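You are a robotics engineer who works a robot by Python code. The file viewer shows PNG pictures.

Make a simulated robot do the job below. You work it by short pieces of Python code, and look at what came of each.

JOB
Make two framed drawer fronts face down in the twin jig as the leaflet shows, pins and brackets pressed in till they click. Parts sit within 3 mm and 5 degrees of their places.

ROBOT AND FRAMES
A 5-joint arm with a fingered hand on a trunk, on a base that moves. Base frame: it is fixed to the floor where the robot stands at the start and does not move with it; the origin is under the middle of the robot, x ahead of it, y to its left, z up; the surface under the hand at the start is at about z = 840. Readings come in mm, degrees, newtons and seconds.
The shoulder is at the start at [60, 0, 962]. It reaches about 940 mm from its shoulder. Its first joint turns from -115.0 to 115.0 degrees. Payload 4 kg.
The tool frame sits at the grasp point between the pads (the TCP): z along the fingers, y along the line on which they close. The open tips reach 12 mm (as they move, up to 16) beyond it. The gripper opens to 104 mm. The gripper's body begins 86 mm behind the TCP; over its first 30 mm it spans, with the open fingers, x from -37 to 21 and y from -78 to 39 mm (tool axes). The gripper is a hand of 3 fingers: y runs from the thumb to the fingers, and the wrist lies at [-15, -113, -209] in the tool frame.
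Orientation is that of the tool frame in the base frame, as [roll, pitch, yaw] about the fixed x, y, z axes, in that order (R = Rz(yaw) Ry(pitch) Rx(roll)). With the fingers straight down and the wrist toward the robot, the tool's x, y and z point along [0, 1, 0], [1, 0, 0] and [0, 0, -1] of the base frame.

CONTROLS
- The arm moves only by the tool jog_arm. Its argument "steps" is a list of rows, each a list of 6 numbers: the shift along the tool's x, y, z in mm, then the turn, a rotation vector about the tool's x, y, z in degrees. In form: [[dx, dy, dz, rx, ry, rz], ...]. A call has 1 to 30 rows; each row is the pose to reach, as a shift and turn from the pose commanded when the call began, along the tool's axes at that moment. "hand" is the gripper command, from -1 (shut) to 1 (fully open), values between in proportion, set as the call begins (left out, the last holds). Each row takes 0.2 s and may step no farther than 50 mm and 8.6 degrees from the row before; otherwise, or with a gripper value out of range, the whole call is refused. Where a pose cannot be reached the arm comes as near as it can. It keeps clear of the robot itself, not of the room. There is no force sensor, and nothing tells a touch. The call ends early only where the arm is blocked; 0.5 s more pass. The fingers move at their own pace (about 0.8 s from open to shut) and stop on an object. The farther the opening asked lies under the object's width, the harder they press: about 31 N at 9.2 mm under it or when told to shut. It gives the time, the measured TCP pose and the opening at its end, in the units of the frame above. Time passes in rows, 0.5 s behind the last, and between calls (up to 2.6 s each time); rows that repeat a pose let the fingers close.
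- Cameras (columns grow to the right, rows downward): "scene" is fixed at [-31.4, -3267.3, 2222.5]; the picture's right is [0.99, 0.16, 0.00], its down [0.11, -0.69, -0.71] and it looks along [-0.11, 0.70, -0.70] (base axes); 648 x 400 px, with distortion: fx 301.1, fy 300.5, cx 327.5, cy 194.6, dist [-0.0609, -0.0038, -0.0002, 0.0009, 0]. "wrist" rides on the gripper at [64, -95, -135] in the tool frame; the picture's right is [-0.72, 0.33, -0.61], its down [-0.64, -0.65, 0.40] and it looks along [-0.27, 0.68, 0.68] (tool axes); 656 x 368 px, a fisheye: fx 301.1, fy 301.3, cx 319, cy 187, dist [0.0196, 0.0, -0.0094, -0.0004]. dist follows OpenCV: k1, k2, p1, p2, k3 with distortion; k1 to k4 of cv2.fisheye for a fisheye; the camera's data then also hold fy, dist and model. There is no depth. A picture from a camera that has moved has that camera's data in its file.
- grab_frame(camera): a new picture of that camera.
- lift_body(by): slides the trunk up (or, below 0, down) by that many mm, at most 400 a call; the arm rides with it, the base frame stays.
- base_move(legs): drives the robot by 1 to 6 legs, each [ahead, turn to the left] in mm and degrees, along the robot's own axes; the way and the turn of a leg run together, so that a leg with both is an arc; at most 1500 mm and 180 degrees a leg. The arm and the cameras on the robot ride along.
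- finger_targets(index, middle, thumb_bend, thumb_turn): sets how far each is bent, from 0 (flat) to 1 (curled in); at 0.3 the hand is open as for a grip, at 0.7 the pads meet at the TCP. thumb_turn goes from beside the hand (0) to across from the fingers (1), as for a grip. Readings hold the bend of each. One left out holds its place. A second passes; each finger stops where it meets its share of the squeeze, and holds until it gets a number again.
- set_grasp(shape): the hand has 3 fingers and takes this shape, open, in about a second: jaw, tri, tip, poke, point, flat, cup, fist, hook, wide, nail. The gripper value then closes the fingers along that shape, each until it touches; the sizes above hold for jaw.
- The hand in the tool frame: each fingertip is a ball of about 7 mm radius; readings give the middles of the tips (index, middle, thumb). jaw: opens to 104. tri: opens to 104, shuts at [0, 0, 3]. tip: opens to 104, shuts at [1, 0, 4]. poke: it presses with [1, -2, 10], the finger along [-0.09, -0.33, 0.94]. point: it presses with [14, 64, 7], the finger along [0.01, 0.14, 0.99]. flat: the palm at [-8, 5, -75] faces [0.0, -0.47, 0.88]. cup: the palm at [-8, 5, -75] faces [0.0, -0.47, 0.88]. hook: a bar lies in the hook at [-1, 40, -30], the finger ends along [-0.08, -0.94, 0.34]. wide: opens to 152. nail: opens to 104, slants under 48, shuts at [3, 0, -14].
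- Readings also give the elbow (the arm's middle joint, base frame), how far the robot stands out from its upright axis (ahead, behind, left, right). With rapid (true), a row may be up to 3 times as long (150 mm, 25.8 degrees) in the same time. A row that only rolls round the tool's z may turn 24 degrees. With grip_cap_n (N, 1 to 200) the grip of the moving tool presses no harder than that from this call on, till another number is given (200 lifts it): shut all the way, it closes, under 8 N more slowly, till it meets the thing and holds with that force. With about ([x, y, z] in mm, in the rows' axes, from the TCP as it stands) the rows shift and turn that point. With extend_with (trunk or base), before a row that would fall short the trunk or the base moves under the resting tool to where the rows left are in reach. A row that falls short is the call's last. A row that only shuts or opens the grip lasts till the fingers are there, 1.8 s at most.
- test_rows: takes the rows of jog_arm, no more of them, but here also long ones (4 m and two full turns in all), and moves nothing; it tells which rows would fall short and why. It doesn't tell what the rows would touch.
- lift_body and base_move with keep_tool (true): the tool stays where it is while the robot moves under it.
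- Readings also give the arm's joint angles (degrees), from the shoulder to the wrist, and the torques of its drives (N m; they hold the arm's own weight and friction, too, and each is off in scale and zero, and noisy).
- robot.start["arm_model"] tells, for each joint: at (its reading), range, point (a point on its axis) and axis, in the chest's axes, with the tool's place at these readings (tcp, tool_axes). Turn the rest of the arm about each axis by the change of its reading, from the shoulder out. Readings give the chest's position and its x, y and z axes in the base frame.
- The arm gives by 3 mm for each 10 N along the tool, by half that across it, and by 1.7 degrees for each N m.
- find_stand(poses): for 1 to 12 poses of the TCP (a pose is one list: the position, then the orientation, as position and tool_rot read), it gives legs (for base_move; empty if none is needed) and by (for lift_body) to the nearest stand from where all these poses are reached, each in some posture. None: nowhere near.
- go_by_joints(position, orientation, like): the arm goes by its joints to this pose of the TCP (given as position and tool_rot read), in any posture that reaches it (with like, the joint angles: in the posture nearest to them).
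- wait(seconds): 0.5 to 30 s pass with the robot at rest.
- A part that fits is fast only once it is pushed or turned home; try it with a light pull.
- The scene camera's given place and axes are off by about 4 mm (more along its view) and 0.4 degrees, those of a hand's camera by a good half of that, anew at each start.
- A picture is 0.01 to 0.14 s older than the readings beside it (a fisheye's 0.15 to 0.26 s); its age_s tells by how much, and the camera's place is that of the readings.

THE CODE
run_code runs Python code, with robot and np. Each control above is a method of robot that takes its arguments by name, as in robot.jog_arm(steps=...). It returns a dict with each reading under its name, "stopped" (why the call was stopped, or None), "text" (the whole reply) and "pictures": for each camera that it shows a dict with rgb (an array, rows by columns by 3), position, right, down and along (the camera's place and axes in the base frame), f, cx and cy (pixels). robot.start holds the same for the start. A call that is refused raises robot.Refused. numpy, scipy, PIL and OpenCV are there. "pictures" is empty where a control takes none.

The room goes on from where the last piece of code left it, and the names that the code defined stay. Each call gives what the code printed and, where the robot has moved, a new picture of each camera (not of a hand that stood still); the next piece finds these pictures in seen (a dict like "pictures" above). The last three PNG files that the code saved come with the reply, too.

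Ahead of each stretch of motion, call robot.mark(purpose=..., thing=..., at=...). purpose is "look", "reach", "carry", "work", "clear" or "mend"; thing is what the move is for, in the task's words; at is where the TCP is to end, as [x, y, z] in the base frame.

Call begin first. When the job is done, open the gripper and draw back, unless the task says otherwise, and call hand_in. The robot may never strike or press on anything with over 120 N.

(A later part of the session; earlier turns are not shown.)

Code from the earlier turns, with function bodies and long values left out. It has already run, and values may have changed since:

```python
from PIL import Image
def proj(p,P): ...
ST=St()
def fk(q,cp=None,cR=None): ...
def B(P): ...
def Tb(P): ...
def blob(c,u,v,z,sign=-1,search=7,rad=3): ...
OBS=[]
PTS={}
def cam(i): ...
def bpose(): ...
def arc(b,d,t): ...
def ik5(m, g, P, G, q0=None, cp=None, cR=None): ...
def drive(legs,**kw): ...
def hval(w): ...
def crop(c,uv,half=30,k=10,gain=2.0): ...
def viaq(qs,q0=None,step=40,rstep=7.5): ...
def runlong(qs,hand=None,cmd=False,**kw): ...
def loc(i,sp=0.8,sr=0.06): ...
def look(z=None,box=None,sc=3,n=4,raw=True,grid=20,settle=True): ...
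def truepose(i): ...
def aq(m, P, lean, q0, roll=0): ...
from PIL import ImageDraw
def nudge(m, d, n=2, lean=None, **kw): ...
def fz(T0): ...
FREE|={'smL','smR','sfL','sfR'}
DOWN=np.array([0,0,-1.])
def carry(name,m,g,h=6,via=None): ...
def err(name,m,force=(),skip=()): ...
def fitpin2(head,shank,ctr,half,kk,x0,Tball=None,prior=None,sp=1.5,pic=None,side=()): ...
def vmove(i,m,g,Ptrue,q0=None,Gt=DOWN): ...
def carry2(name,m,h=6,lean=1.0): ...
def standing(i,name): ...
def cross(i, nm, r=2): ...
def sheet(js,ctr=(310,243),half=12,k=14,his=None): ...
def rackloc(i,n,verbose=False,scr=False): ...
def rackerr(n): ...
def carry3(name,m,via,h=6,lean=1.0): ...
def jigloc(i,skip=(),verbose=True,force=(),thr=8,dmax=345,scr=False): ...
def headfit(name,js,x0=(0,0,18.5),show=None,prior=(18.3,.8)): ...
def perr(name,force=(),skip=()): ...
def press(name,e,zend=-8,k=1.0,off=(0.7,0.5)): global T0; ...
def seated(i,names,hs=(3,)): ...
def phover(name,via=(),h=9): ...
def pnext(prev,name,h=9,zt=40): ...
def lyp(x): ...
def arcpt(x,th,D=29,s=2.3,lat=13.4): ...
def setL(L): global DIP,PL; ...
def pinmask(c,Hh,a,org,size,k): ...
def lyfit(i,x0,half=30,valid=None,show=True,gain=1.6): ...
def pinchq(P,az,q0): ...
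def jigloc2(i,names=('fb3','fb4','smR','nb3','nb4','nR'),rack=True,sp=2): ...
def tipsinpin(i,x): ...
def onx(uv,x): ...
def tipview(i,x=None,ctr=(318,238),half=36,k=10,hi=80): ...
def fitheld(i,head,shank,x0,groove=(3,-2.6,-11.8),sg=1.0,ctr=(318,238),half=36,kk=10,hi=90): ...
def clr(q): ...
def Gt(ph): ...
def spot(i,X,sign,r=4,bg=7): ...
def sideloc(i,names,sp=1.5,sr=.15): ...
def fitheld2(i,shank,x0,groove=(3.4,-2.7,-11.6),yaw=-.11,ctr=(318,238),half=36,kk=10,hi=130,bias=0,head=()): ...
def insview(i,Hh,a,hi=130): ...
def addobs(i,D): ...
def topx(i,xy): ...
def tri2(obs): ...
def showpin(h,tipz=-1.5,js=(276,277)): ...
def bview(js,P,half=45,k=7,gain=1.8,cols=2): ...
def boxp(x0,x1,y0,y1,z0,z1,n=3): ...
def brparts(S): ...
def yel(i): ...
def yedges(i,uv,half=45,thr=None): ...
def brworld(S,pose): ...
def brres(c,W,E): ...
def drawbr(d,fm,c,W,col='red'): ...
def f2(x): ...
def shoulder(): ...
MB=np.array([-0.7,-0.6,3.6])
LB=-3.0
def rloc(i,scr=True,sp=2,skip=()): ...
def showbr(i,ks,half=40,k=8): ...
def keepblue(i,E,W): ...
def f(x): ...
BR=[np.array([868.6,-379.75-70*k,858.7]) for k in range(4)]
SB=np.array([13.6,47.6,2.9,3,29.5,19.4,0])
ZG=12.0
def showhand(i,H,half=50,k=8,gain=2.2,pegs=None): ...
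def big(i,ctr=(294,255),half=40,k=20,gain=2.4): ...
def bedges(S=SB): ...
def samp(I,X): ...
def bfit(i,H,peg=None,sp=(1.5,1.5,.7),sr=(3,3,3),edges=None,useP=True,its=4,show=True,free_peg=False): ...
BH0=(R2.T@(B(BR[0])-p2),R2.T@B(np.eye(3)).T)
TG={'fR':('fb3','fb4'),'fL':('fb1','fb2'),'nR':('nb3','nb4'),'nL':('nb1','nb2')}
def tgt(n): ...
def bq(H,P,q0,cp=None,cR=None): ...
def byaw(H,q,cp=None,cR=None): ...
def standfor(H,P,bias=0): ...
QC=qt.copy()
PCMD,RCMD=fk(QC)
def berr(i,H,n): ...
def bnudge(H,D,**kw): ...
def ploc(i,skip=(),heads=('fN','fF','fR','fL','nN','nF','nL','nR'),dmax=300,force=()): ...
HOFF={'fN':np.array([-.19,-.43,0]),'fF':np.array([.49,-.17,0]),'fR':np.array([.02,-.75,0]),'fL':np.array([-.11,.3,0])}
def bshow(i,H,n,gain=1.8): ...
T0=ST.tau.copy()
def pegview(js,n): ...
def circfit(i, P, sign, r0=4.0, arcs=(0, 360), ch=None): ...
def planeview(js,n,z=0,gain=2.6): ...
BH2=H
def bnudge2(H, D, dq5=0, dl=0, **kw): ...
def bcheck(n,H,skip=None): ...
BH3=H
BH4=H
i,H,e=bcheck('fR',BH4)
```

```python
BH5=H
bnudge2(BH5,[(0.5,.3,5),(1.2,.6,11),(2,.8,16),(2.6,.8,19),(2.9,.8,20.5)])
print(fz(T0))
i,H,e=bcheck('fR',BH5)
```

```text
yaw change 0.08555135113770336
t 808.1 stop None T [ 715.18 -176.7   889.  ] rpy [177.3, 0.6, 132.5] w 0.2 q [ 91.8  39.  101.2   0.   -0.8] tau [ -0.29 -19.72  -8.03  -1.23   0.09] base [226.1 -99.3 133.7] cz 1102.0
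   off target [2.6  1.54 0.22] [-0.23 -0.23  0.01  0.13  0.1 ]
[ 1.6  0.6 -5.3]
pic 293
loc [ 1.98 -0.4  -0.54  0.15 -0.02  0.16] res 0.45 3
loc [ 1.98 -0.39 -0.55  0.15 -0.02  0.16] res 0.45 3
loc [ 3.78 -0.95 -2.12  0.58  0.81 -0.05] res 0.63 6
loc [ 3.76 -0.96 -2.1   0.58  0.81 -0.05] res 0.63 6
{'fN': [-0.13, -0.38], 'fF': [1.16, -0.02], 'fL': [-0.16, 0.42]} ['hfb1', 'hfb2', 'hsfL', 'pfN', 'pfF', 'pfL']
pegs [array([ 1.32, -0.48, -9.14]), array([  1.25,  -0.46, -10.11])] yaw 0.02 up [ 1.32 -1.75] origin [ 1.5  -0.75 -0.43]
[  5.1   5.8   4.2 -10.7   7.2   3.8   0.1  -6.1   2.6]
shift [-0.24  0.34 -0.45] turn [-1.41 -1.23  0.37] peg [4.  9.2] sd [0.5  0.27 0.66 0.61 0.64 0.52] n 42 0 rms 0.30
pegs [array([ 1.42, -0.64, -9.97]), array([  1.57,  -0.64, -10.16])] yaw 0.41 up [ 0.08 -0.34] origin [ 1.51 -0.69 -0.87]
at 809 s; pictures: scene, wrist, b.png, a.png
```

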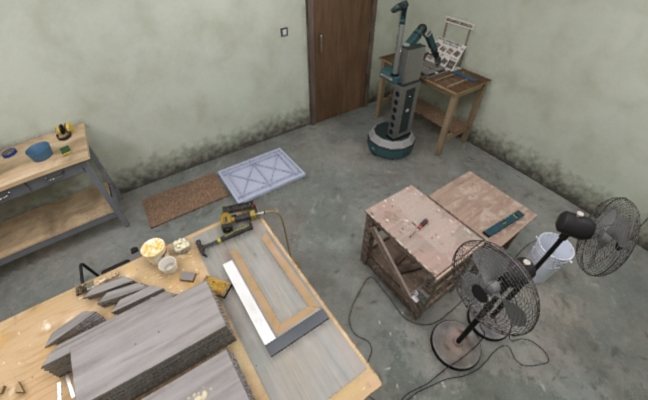

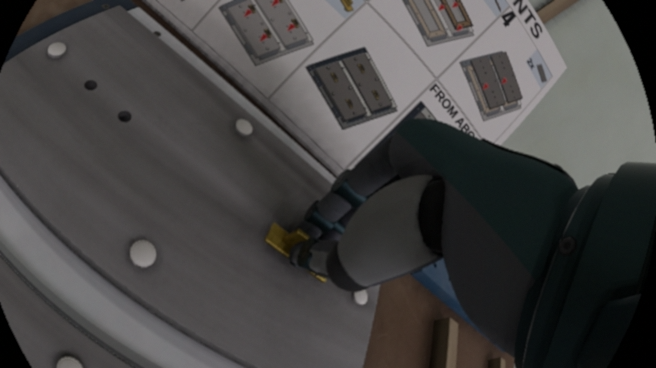

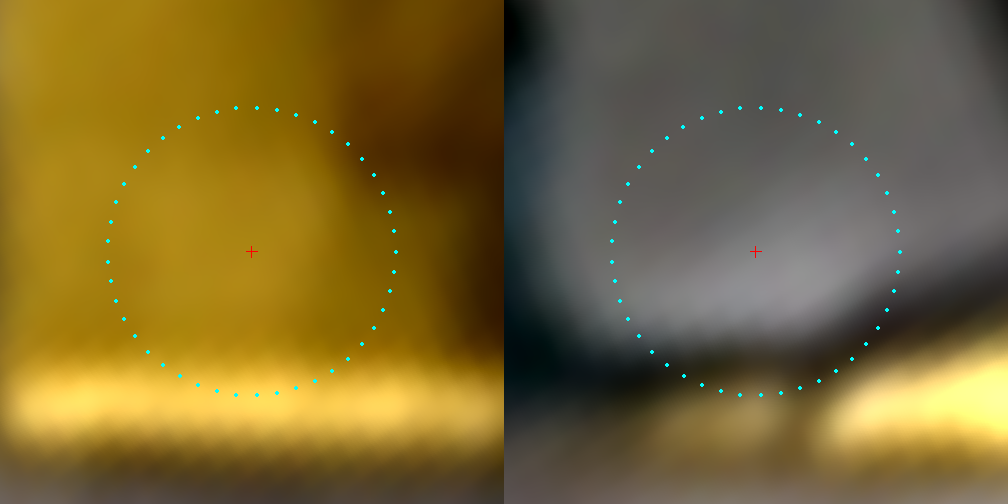

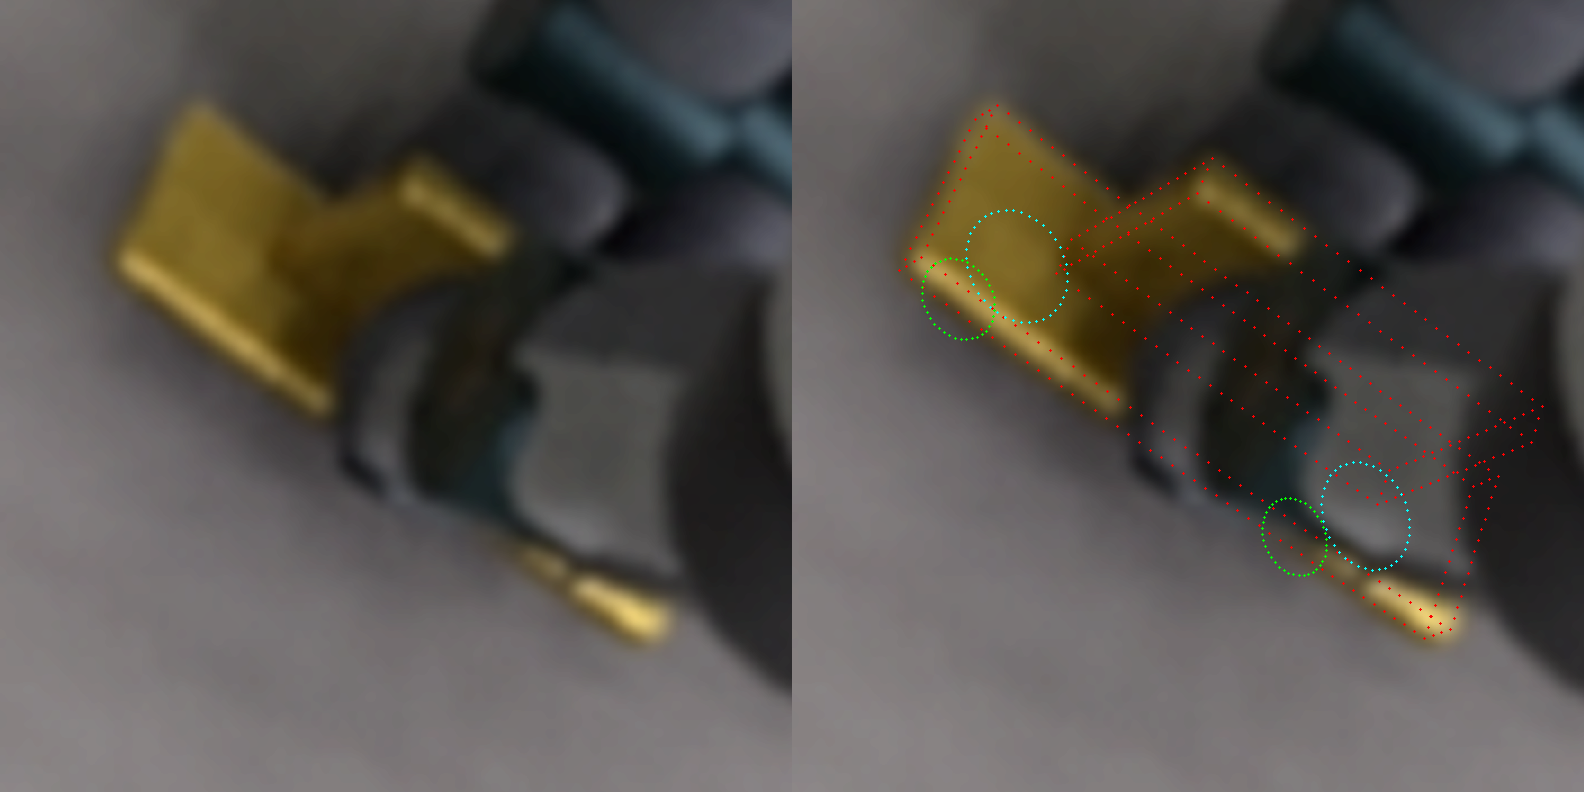

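```python
bnudge2(BH5,[(-.4,0,-2.5),(-.9,0,-5),(-1,0,-6)]); print(fz(T0))
robot.mark(purpose='clear',thing='bracket',at=[float(x) for x in B(tgt('fR')+[0,0,65])])
nudge(MB,[[0,0,0]]*2,hand=hval(22))
p0,R0=fk(QC); P0=Tb(p0+R0@MB)
q1=aq(MB,P0+[0,0,14],LB,QC,QC[4]*.8); q2=aq(MB,P0+[6,0,34],LB,q1,QC[4]*.4); q3=aq(MB,P0+[30,0,52],LB,q2,0)
runlong(viaq([q1,q2,q3],QC,step=25),cmd=True)
FREE-={'fb3','fb4'}
i=look(None,raw=True,n=6); ploc(i)
def placed(i,names):
    c=cam(i); im=Image.new('RGB',(640*len(names),640))
    for k,n in enumerate(names):
        t,fm=crop(c,proj(c,B(tgt(n)+[0,0,7])),40,8,1.8); d=ImageDraw.Draw(t); drawbr(d,fm,c,brworld(SB,np.r_[tgt(n),0,0,.14])); im.paste(t,(640*k,0))
    im.save('b.png')
placed(i,['fR'])
```

```text
yaw change -0.0037572756344622857
t 809.3 stop None T [ 715.47 -177.12  885.8 ] rpy [177.2, 0.5, 132.4] w 0.2 q [ 91.9  39.8 100.9  -0.6  -0.8] tau [ -0.49 -16.07  -6.83  -1.15   0.07] base [226.1 -99.3 133.6] cz 1101.5
   off target [3.15 2.62 2.59] [-0.13 -0.02 -0.49  0.31  0.1 ]
[-2.5  0.4  2.2]
t 810.2 stop None T [ 716.41 -178.58  884.3 ] rpy [177.2, 0.5, 132.4] w 20.9 q [ 91.8  40.  100.7  -0.5  -0.7] tau [ -0.6  -16.34  -6.5   -0.92   0.07] base [226.1 -99.3 133.6] cz 1101.3
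   off target [3.61 2.46 1.32] [-0.23  0.18 -0.69  0.41  0.2 ]
t 811.4 stop None T [ 745.27 -178.51  934.1 ] rpy [177.1, 0.0, 131.9] w 24.5 q [91.7 38.2 93.4  8.4  0. ] tau [ -0.53 -17.04  -6.88  -0.96   0.04] base [226.1 -99.3 133.6] cz 1101.4
   off target [3.27 3.13 1.19] [-0.28  0.33 -0.83  0.51  0.  ]
pic 294
loc [-0.96  1.31  0.32 -0.27  0.04 -0.17] res 0.25 4
loc [-0.96  1.31  0.32 -0.27  0.04 -0.17] res 0.25 4
loc [-0.71  1.49  0.29 -0.3   0.06 -0.13] res 0.28 7
loc [-0.71  1.49  0.29 -0.3   0.06 -0.13] res 0.28 7
{'fN': [-0.36, -0.41], 'fF': [0.44, -0.09], 'fL': [-0.13, 0.35]} ['hfb1', 'hfb2', 'hsfL', 'hsfR', 'pfN', 'pfF', 'pfL']
at 812 s; pictures: scene, wrist, a.png, b.png
```

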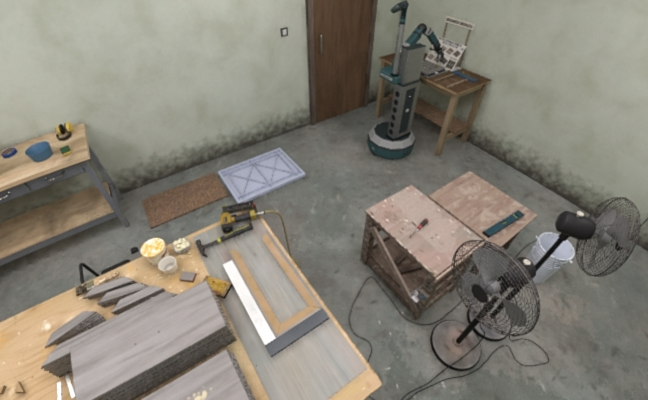

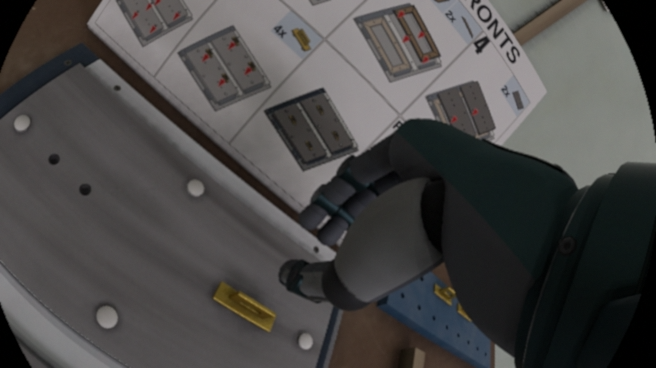

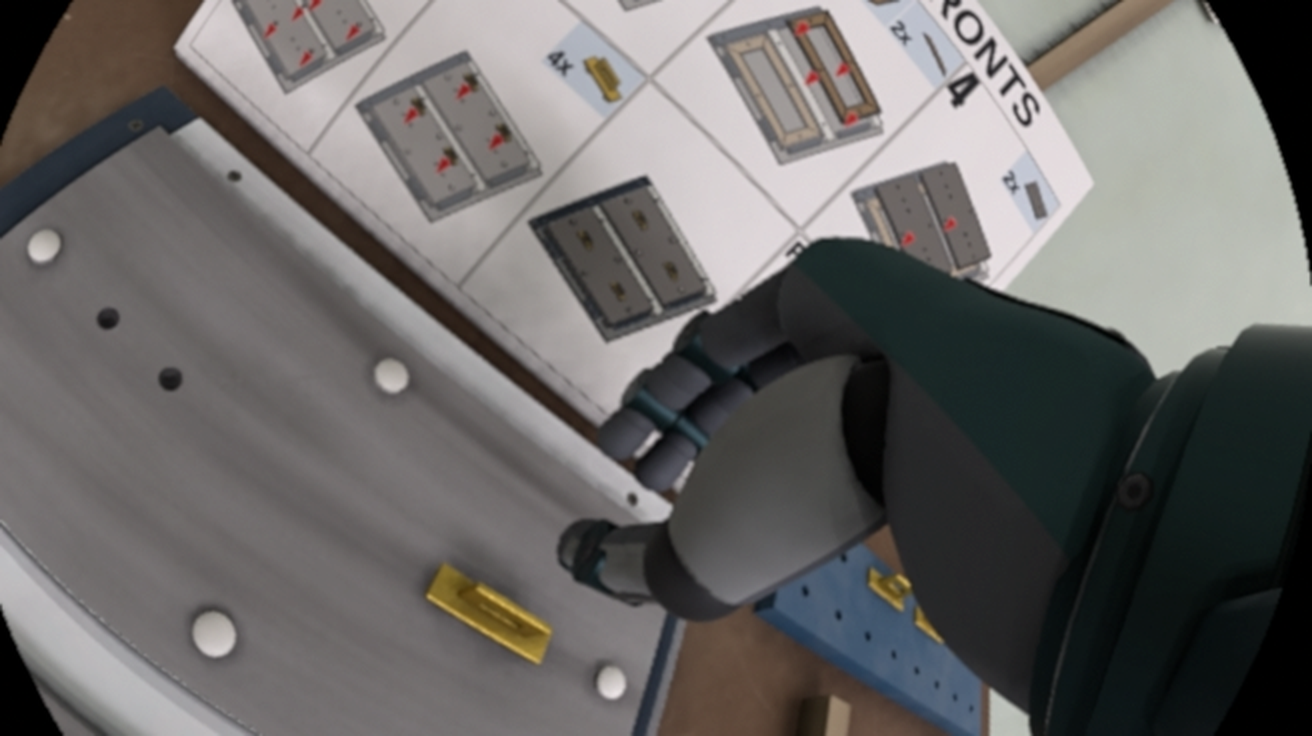

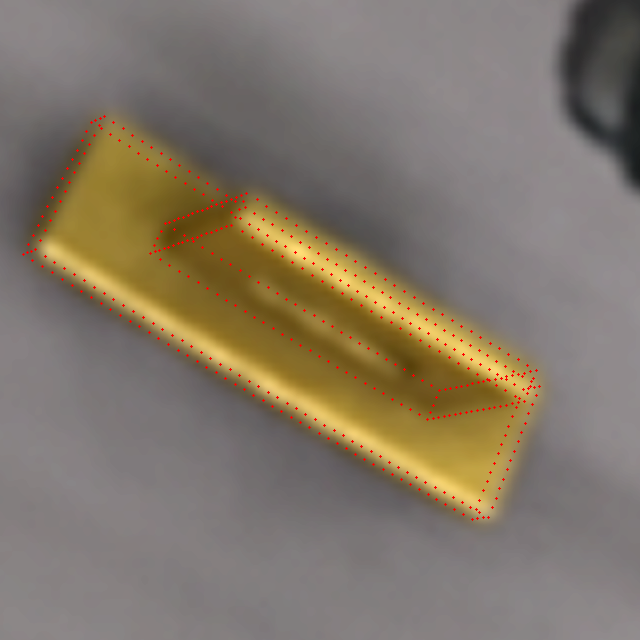

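```python
def rloc2(i,k,sp=2):
    names=['rh%d'%j for j in range(8)]+['rsfR']+['rb%d%s'%(j,s) for j in range(k) for s in 'ab']
    for it in range(2):
        c=cam(i); OBS[:]=[o for o in OBS if not(o[0]==i)]; out={}
        for n in names:
            P=Tb(PTS[n]); uv=proj(c,B(P))
            if not(8<uv[0]<648 and 8<uv[1]<361) or (uv[0]>268 and uv[1]<316 and uv[0]<400) or (uv[0]>=400): continue
            b=blob(c,P[0],P[1],P[2],-1,4 if it==0 else 2,4 if n[1]=='b' else 3)
            if b is not None and b[2]>12 and np.isfinite(b[0]).all(): OBS.append((i,n,b[0],None)); out[n]=(b[1]-P[:2]).round(2).tolist()
        loc(i,sp,.15)
    print(out)
def topick(k):
    global QC,PCMD,RCMD
    robot.mark(purpose='reach',thing='bracket',at=[float(x) for x in B(BR[k]+[0,0,12])])
    # stand so that the tool's yaw is -1.5 at the bracket
    d=BR[k][1]-Tb(ST.p)[1]; b=bpose()
    def g(d):
        bb=arc(b,d,0); cp=ST.cp+B([bb[0]-b[0],bb[1]-b[1],0]); q,e=ik5(MB,np.array([0,-np.sin(np.radians(3)),np.cos(np.radians(3))]),B(BR[k]+[0,0,12]),DOWN,np.array([91,65,52,22,0.]),cp,ST.cR)
        a=Tb(fk(q,cp,ST.cR)[1][:,0]); return np.degrees(np.arctan2(-a[0],a[1]))+1.3
    for it in range(3): y0=g(d); d-=y0*5/(g(d+5)-y0)
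    print('drive',d); qc=QC.copy(); drive([[float(d),0]]); QC=qc; PCMD,RCMD=fk(QC)
    P=BR[k]+[-2.6,-3,12+21]
    q2=aq(MB,P+[-8,0,17],LB,np.array([91,60,55,22,0.])); q3=aq(MB,P,LB,q2)
    runlong(viaq([q2,q3],QC,step=40),cmd=True)
    i=look(None,raw=False,n=4); rloc2(i,k); p,R=truepose(i); e=Tb(p+R@MB)-(BR[k]+[0,0,ZG]); print(e,ST.tips.ravel()); showbr(i,[k],50,8); return i,e
i,e=topick(1)
```

```text
drive -278.9727126142034
t 814.1 stop None T [ 744.61 -456.88  935.  ] rpy [176.9, 0.0, 132.1] w 24.5 q [91.7 38.2 93.5  8.2  0. ] tau [ -0.89 -17.05  -7.13  -0.89   0.1 ] base [ 417.6 -302.8  134. ] cz 1101.7
planned [  91.08 -506.77   89.65] got [  90.63 -508.6    89.77] clear 72.45314709114655
t 815.6 stop None T [ 870.09 -449.88  896.7 ] rpy [177.2, 0.0, 132.9] w 24.5 q [91.  63.1 52.9 24.2  0. ] tau [ -0.47 -21.99  -7.88  -0.91   0.07] base [ 417.5 -302.7  134. ] cz 1101.7
   off target [3.07 2.67 1.16] [-0.17  0.74 -1.74  1.21  0.  ]
pic 295
loc [ 1.2  -0.71  0.45  0.16  0.04 -0.17] res 0.25 7
loc [ 1.2  -0.72  0.45  0.16  0.04 -0.17] res 0.25 7
{'rh0': [0.08, -0.05], 'rh1': [-0.11, 0.11], 'rh2': [0.0, 0.0], 'rh3': [0.08, -0.07], 'rh4': [0.01, -0.05], 'rb0a': [-0.12, -0.05], 'rb0b': [0.0, 0.06]}
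[-0.52 -0.94 23.14] [  6.5  18.8   3.9 -11.1  17.5   3.8  -0.7 -18.5   1.6]
at 816 s; pictures: scene, wrist, a.png
```

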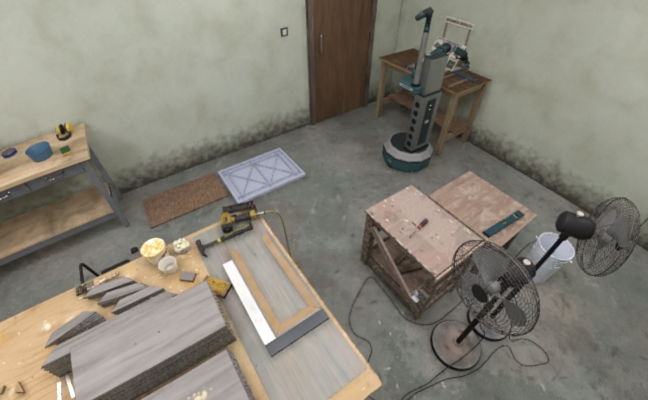

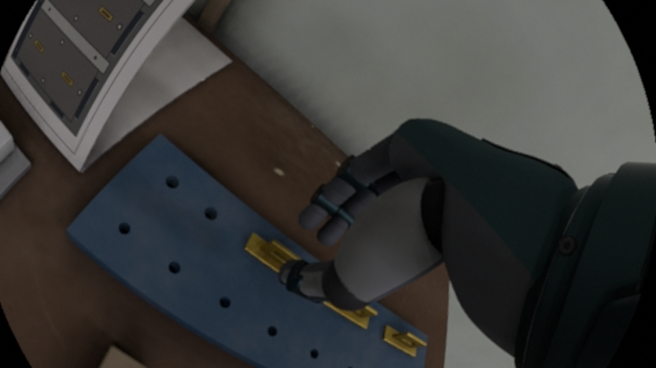

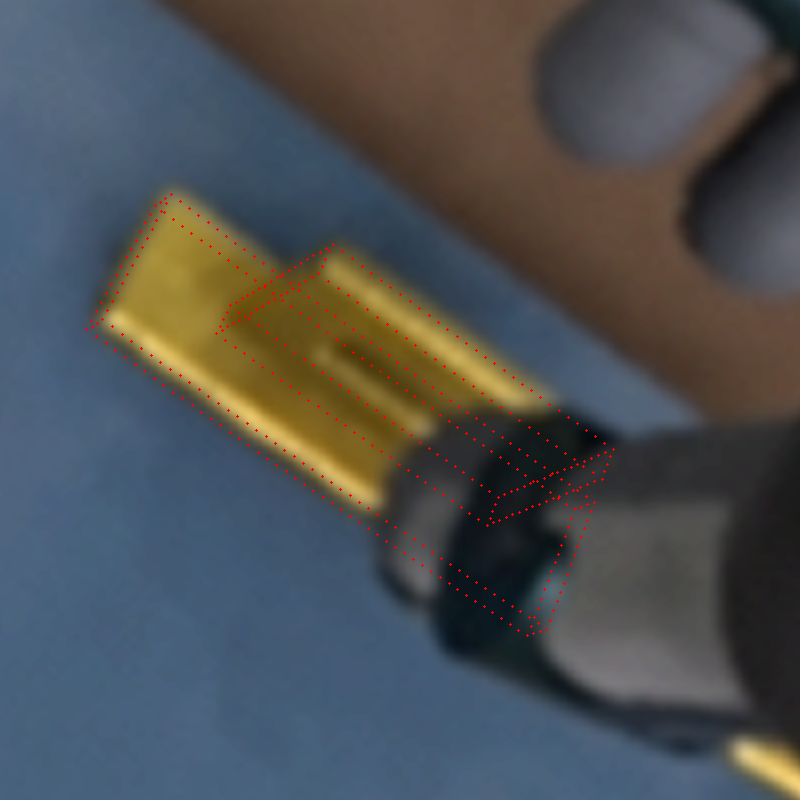

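```python
def grab(k,e,bias=(0,0,0)):
    global T0,BH0
    e=e+np.array(bias); t=np.array([.2,.45,.7,.9,1]); s=np.clip(t*2,0,1)
    nudge(MB,np.c_[-e[0]*s,-e[1]*s,-e[2]*t],lean=LB)
    i=look(None,raw=False,n=4); rloc2(i,k); p,R=truepose(i); e=Tb(p+R@MB)-(BR[k]+[0,0,ZG]); print('at tab',e)
    if abs(e[0])>1.5 or abs(e[1])>1.6 or abs(e[2]+.3)>1.5: return None
    nudge(MB,[[0,0,0]],lean=LB,hand=-1,grip_cap_n=22)
    i=look(None,raw=False,n=4); rloc2(i,k); p,R=truepose(i); print([Tb(p+R@t)-BR[k] for t in ST.tips],ST.tips.ravel())
    BH0=(R.T@(B(BR[k])-p), R.T@B(np.eye(3)).T); bfit(i,BH0,useP=False); return i
def liftout(k,n):
    robot.mark(purpose='carry',thing='bracket',at=[float(x) for x in B(tgt(n)+[0,0,12])])
    nudge(MB,[[0,0,z] for z in (3,7,12,18,26,36)],lean=LB)
    i=look(None,raw=False,n=6); rloc2(i,k+1); print(ST.tips.ravel())
    bfit(i,BH0,useP=False,show=False); return i,bfit(i,BH0)
i=grab(1,e,(0.2,-.3,.5))
if i is not None: i,BH=liftout(1,'fL')
```

```text
t 817.4 stop None T [ 870.19 -447.61  871.7 ] rpy [177.2, 0.0, 132.8] w 24.5 q [90.9 65.4 52.6 22.1  0.1] tau [ -0.42 -22.45  -7.68  -0.97   0.04] base [ 417.5 -302.7  134. ] cz 1101.7
   off target [3.17 2.36 0.55] [-0.17  0.76 -1.64  0.99  0.1 ]
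pic 296
loc [-0.2  -0.12  1.    0.17  0.14 -0.24] res 0.32 7
loc [-0.2  -0.13  1.    0.17  0.14 -0.24] res 0.32 7
{'rh0': [-0.11, 0.0], 'rh1': [-0.05, 0.18], 'rh2': [0.08, 0.0], 'rh3': [-0.0, -0.08], 'rh4': [0.05, 0.02], 'rb0a': [-0.1, -0.13], 'rb0b': [0.07, -0.05]}
at tab [ 0.05  0.6  -0.28]
t 819.5 stop None T [ 870.54 -447.39  871.3 ] rpy [177.1, -0.1, 132.8] w 0.1 q [90.9 65.4 52.7 21.9  0.1] tau [ -1.08 -21.15  -7.08  -0.47   0.05] base [ 417.5 -302.7  134. ] cz 1102.9
   off target [2.67 2.94 1.2 ] [-0.17  0.76 -1.55  0.8   0.1 ]
pic 297
loc [-1.08 -1.2   0.75  0.2   0.1  -0.14] res 0.3 7
loc [-1.08 -1.2   0.76  0.2   0.1  -0.14] res 0.3 7
{'rh0': [-0.04, 0.03], 'rh1': [0.03, 0.09], 'rh2': [0.04, 0.01], 'rh3': [0.01, -0.08], 'rh4': [0.04, 0.01], 'rb0a': [-0.19, -0.1], 'rb0b': [0.05, -0.08]}
[array([ 5.66,  7.33, 11.66]), array([ 5.39, -8.97, 12.5 ]), array([-4.99,  1.1 , 12.96])] [  5.8   4.5   3.5 -10.5   4.7   2.6  -0.7  -5.9   1.6]
shift [-0.33 -0.07  0.1 ] turn [ 0.16 -4.69  0.59] peg [4.  9.2] sd [0.38 0.2  0.52 0.62 0.59 0.48] n 42 0 rms 0.38
t 821.7 stop None T [ 869.55 -447.13  908.8 ] rpy [177.1, -0.2, 132.9] w 0.1 q [90.8 61.9 53.  25.1  0.1] tau [ -0.62 -21.6   -8.37  -0.85   0.06] base [ 417.5 -302.7  134. ] cz 1102.9
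   off target [3.2  3.78 2.43] [-0.27  0.56 -1.5   0.97  0.1 ]
pic 298
loc [ 1.42 -1.32  1.16  0.1   0.05 -0.24] res 0.18 8
loc [ 1.42 -1.33  1.16  0.1   0.05 -0.24] res 0.18 8
{'rh0': [0.01, -0.02], 'rh1': [-0.01, 0.06], 'rh2': [0.03, 0.07], 'rh3': [-0.01, -0.05], 'rh4': [0.04, -0.02], 'rb0a': [-0.19, -0.0], 'rb0b': [-0.01, -0.0], 'rb1a': [0.08, -0.09]}
[  5.8   4.5   3.5 -10.5   4.7   2.6  -0.2  -8.    3. ]
shift [-0.28 -0.11 -0.3 ] turn [-0.31 -1.44  0.93] peg [4.  9.2] sd [0.4  0.21 0.54 0.6  0.63 0.49] n 42 0 rms 0.38
shift [-0.45 -0.05 -0.1 ] turn [-0.63 -0.65  0.42] peg [4.  9.2] sd [0.37 0.19 0.5  0.53 0.46 0.42] n 42 19 rms 0.44
at 822 s; pictures: scene, wrist, a.png
```

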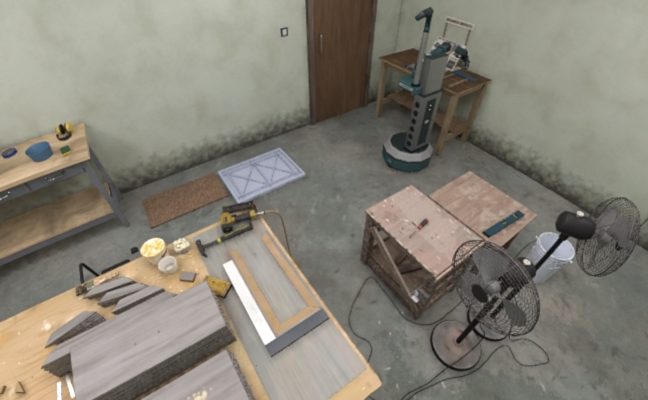

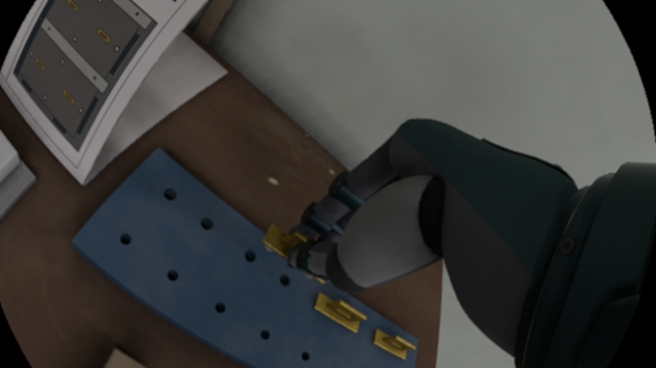

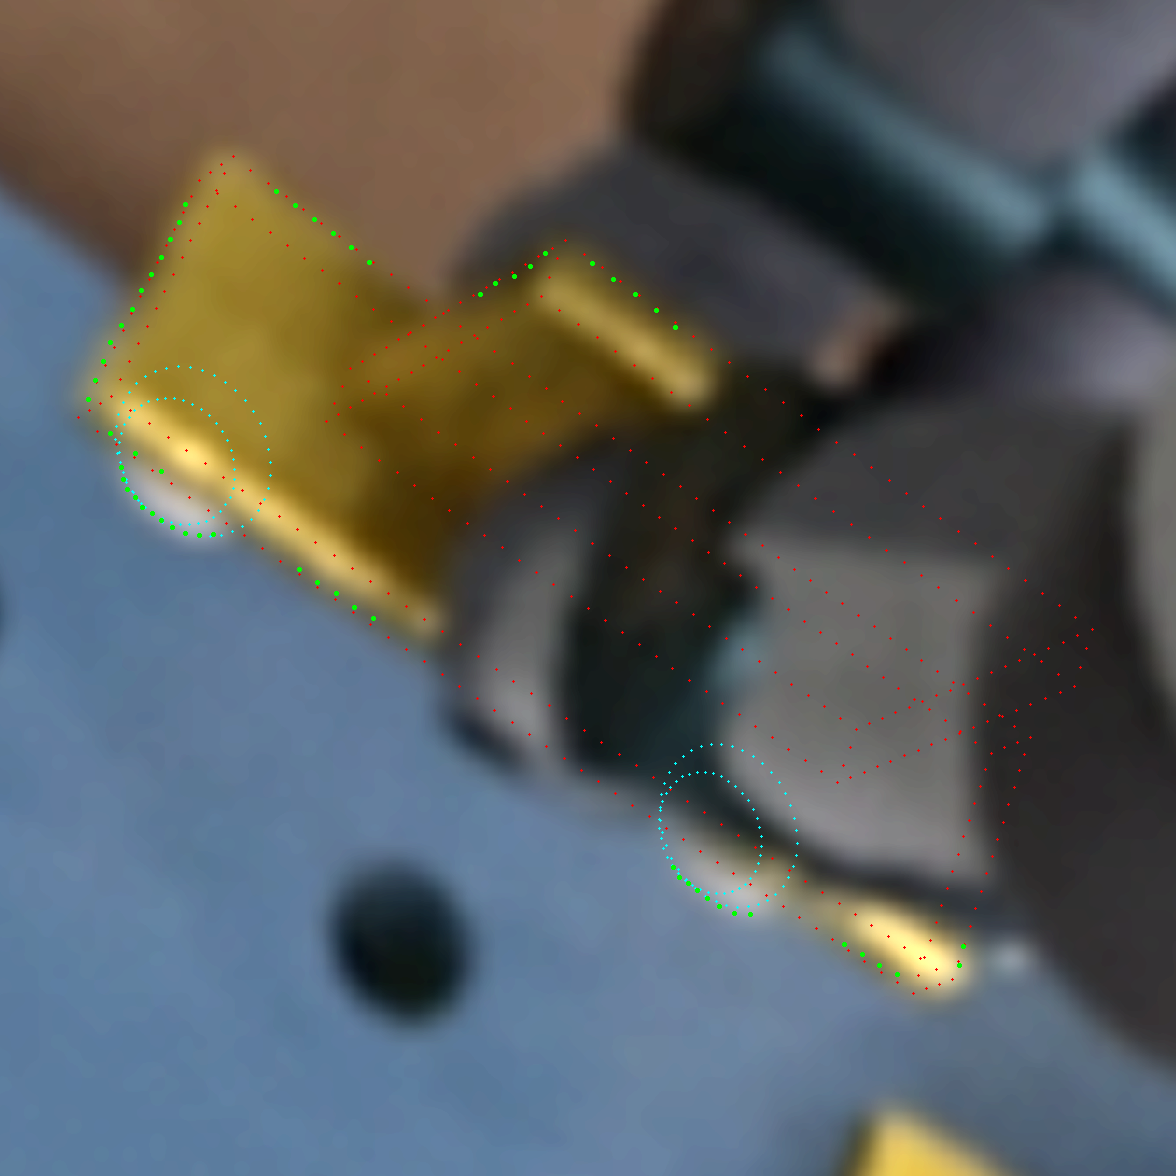

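```python
def toplace(H,n):
    global QC,PCMD,RCMD
    d,qt=standfor(H,tgt(n)+[-2.2,-3,46],-.0); print(d)
    p0,R0=fk(QC); P0=Tb(p0+R0@H[0])
    q1=bq(H,P0+[-25,0,16],QC)
    runlong(viaq([q1,qt],QC,step=42),cmd=True)
    drive([[float(d),0]]); QC=qt.copy(); PCMD,RCMD=fk(QC)
    i=look(None,raw=True,n=6); ploc(i); return i,berr(i,H,n)
i,e=toplace(BH,'fL')
```

```text
408.91337747686583
t 823.8 stop None T [ 714.21 -436.97  931.9 ] rpy [177.5, -1.0, 132.3] w 0.1 q [ 90.2  34.6 100.3   5.6   1.5] tau [ -0.73 -15.76  -7.14  -0.88   0.07] base [ 417.5 -302.7  134. ] cz 1102.9
   off target [2.34 4.58 0.86] [-0.42  0.22 -0.56  0.33  0.14]
t 826.1 stop None T [718.74 -28.47 931.7 ] rpy [177.6, -0.8, 132.2] w 0.1 q [ 90.3  34.7 100.1   5.8   1.5] tau [  0.3  -16.11  -6.98  -0.91   0.04] base [136.7  -7.1 133.7] cz 1102.2
planned [ 91.51 -98.36  89.76] got [ 94.11 -96.31  89.58] clear 73.48814350069023
pic 299
loc [ 0.21 -0.57 -1.25 -0.04  0.    0.03] res 0.24 4
loc [ 0.21 -0.57 -1.24 -0.04  0.    0.03] res 0.24 4
loc [ 0.07 -0.31 -0.82 -0.1   0.03  0.02] res 0.49 5
loc [ 0.07 -0.31 -0.82 -0.1   0.03  0.02] res 0.49 5
{'fL': [-0.26, -0.09]} ['hfb1', 'hfb2', 'hsfL', 'hsmL', 'pfL']
pegs [array([ 2.68, -0.43, 37.1 ]), array([ 2.66, -0.43, 37.09])] yaw 0.11 up [ 0.12 -0.01] origin [ 2.69 -0.43 46.29]
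at 827 s; pictures: scene, wrist, a.png
```

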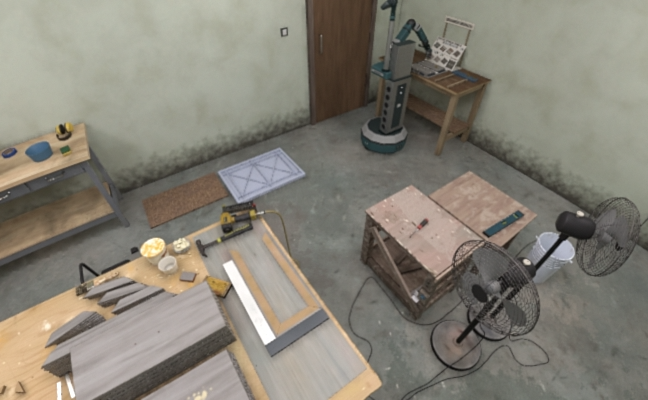

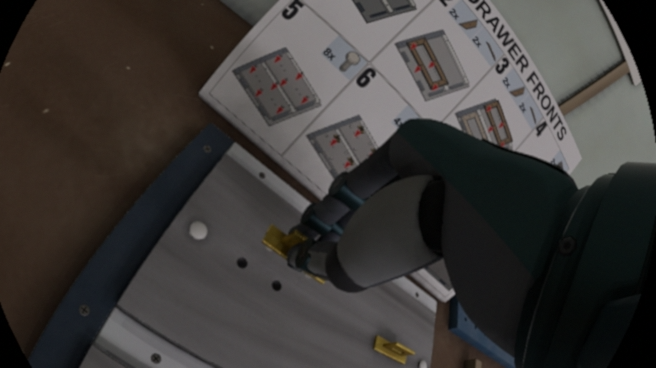

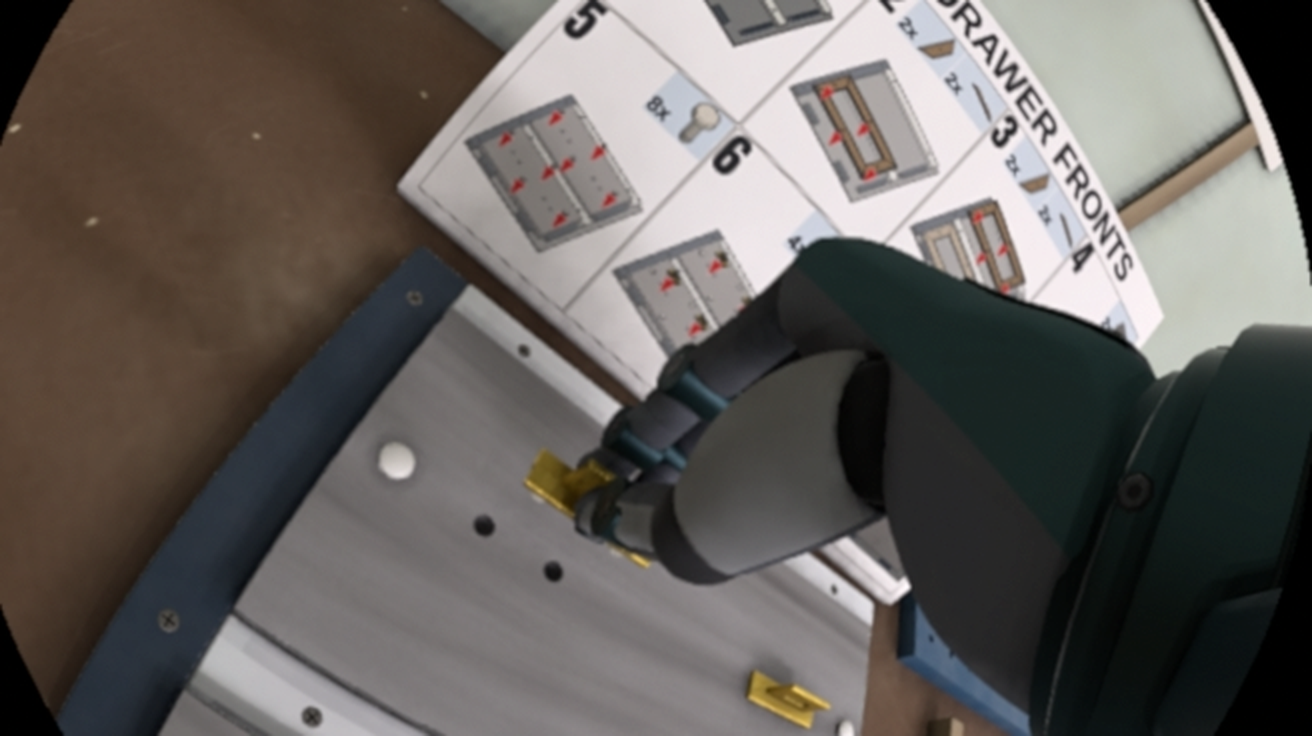

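```python
HOFF['fL']=np.array([-.26,-.09,0])
AIM=np.array([1.3,-.4])
def lowerto(H,e,n,h=3.0,force=()):
    t=np.array([.15,.4,.65,.85,1]); s=np.clip(t*1.8,0,1)
    bnudge(H,np.c_[(AIM[0]-e[0])*s,(AIM[1]-e[1])*s,-(e[2]-h)*t])
    i=look(None,raw=False,n=8); ploc(i,skip=TG[n],force=force); e=berr(i,H,n)
    H2=bfit(i,H,useP=False,show=False,sp=(1.5,1.5,1.5)); berr(i,H2,n); planeview([i],n); Image.open('a.png').save('b.png'); bshow(i,H,n); return i,e
i,e=lowerto(BH,e,'fL',force=('sbL',))
```

```text
t 827.9 stop None T [715.75 -31.   897.9 ] rpy [177.6, -0.7, 132.2] w 0.1 q [ 90.5  38.  101.    1.5   1.3] tau [ -0.33 -16.9   -6.42  -0.96   0.06] base [136.8  -7.2 133.7] cz 1102.2
   off target [1.97 1.26 1.9 ] [-0.12  0.01 -0.44  0.42 -0.06]
pic 300
loc [ 1.61  1.33 -0.59 -0.15  0.3  -0.1 ] res 0.29 3
loc [ 1.61  1.32 -0.58 -0.15  0.29 -0.1 ] res 0.29 3
loc [ 1.02  1.17 -1.25 -0.1   0.12 -0.11] res 0.61 4
loc [ 1.02  1.17 -1.25 -0.1   0.12 -0.11] res 0.61 4
{'fL': [-0.12, -0.13]} ['hsfL', 'hsmL', 'hsbL', 'pfL']
pegs [array([-0.17, -3.39,  3.28]), array([-0.33, -3.39,  3.23])] yaw -0.13 up [ 0.13 -0.09] origin [-0.23 -3.4  12.45]
shift [ 0.36  0.29 -0.26] turn [0.08 0.3  0.42] peg [4.  9.2] sd [0.47 0.24 0.67 0.62 0.65 0.5 ] n 42 0 rms 0.34
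pegs [array([-0.04, -3.07,  3.04]), array([ 0.04, -3.07,  2.95])] yaw 0.29 up [ 0.42 -0.17] origin [ 0.07 -3.09 12.2 ]
at 828 s; pictures: scene, wrist, b.png, a.png
```

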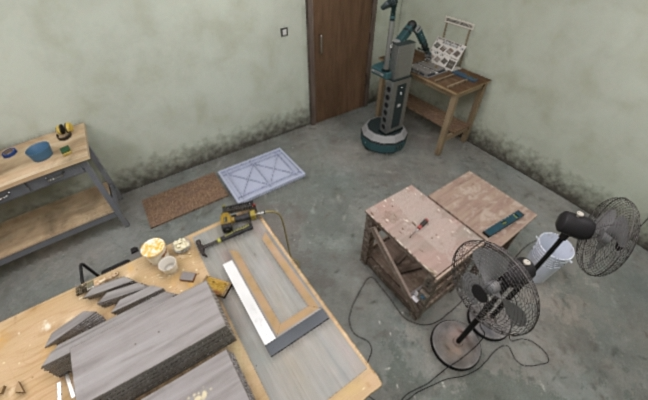

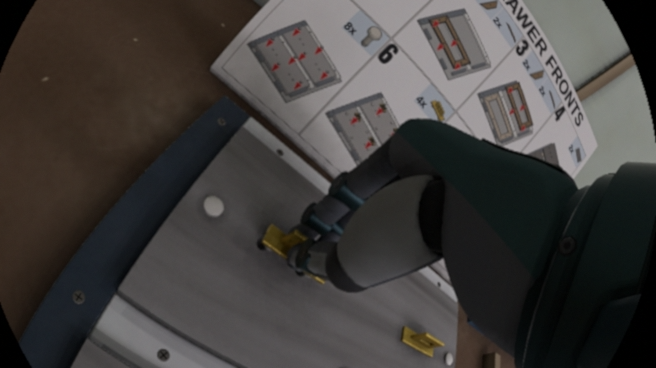

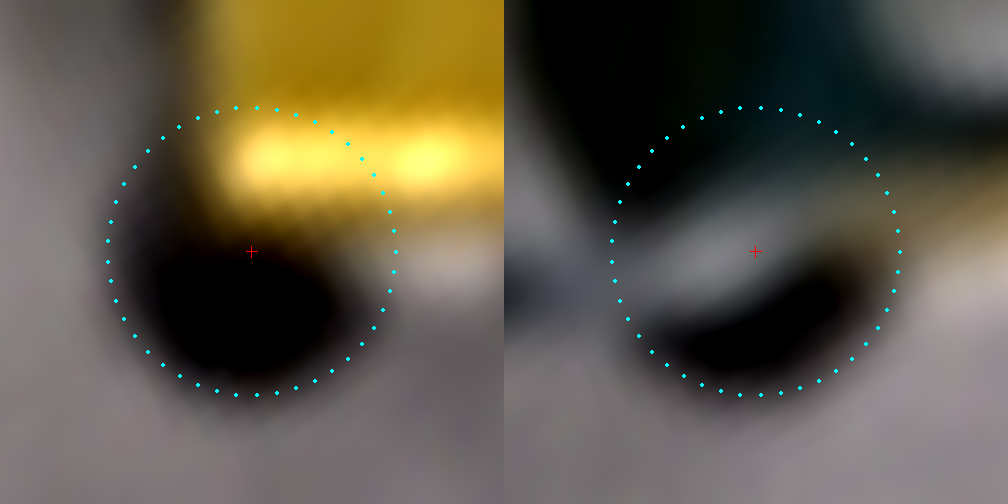

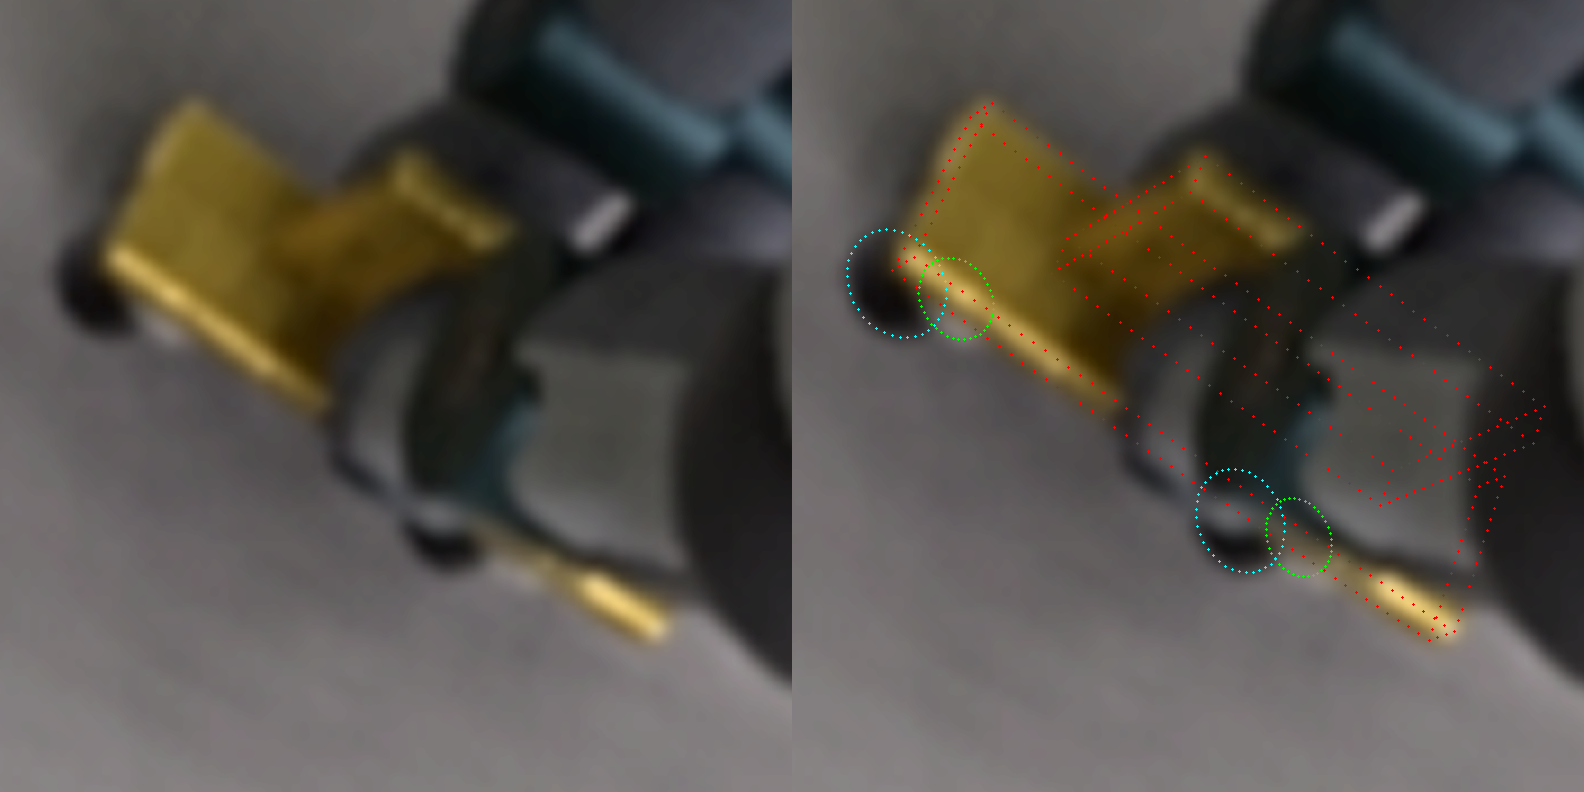

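```python
def btrim(H,D,n,force=()):
    bnudge(H,D); F=fz(T0)
    i=look(None,raw=False,n=8); ploc(i,skip=TG[n],force=force); e=berr(i,H,n)
    H2=bfit(i,H,useP=False,show=False,sp=(1.5,1.5,1.5)); berr(i,H2,n); planeview([i],n); Image.open('a.png').save('b.png'); bshow(i,H,n); print('force',F); return i,e,H2
T0=ST.tau.copy()
i,e,H2=btrim(BH,[(.7,1.7,-1),(1.2,2.9,-2.5),(1.2,2.9,-3.3)],'fL',('sbL',))
```

```text
t 829.2 stop None T [716.34 -28.51 895.  ] rpy [177.6, -1.0, 132.3] w 0.1 q [ 90.2  38.6 100.7   1.3   1.5] tau [ -0.4  -16.46  -6.77  -0.99   0.06] base [136.8  -7.2 133.7] cz 1102.2
   off target [1.83 1.72 1.14] [-0.15  0.08 -0.45  0.46  0.14]
pic 301
loc [ 1.2   0.51  1.3  -0.17  0.27  0.05] res 0.43 3
loc [ 1.2   0.52  1.3  -0.17  0.28  0.05] res 0.43 3
loc [ 0.55  0.22  0.52 -0.1   0.08  0.07] res 0.8 4
loc [ 0.55  0.22  0.52 -0.1   0.08  0.07] res 0.8 4
{'fL': [-0.09, -0.15]} ['hsfL', 'hsmL', 'hsbL', 'pfL']
pegs [array([ 0.86, -0.28,  0.28]), array([ 0.8 , -0.28,  0.19])] yaw 0.04 up [ 0.2  -0.16] origin [ 0.86 -0.3   9.43]
shift [0.1  0.4  0.09] turn [ 0.17 -0.14  0.52] peg [4.  9.2] sd [0.47 0.24 0.68 0.62 0.64 0.5 ] n 42 0 rms 0.36
pegs [array([0.87, 0.19, 0.42]), array([1.1 , 0.19, 0.24])] yaw 0.56 up [ 0.06 -0.33] origin [1.   0.14 9.53]
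force [-1.2  0.3  1.1]
at 830 s; pictures: scene, wrist, b.png, a.png
```

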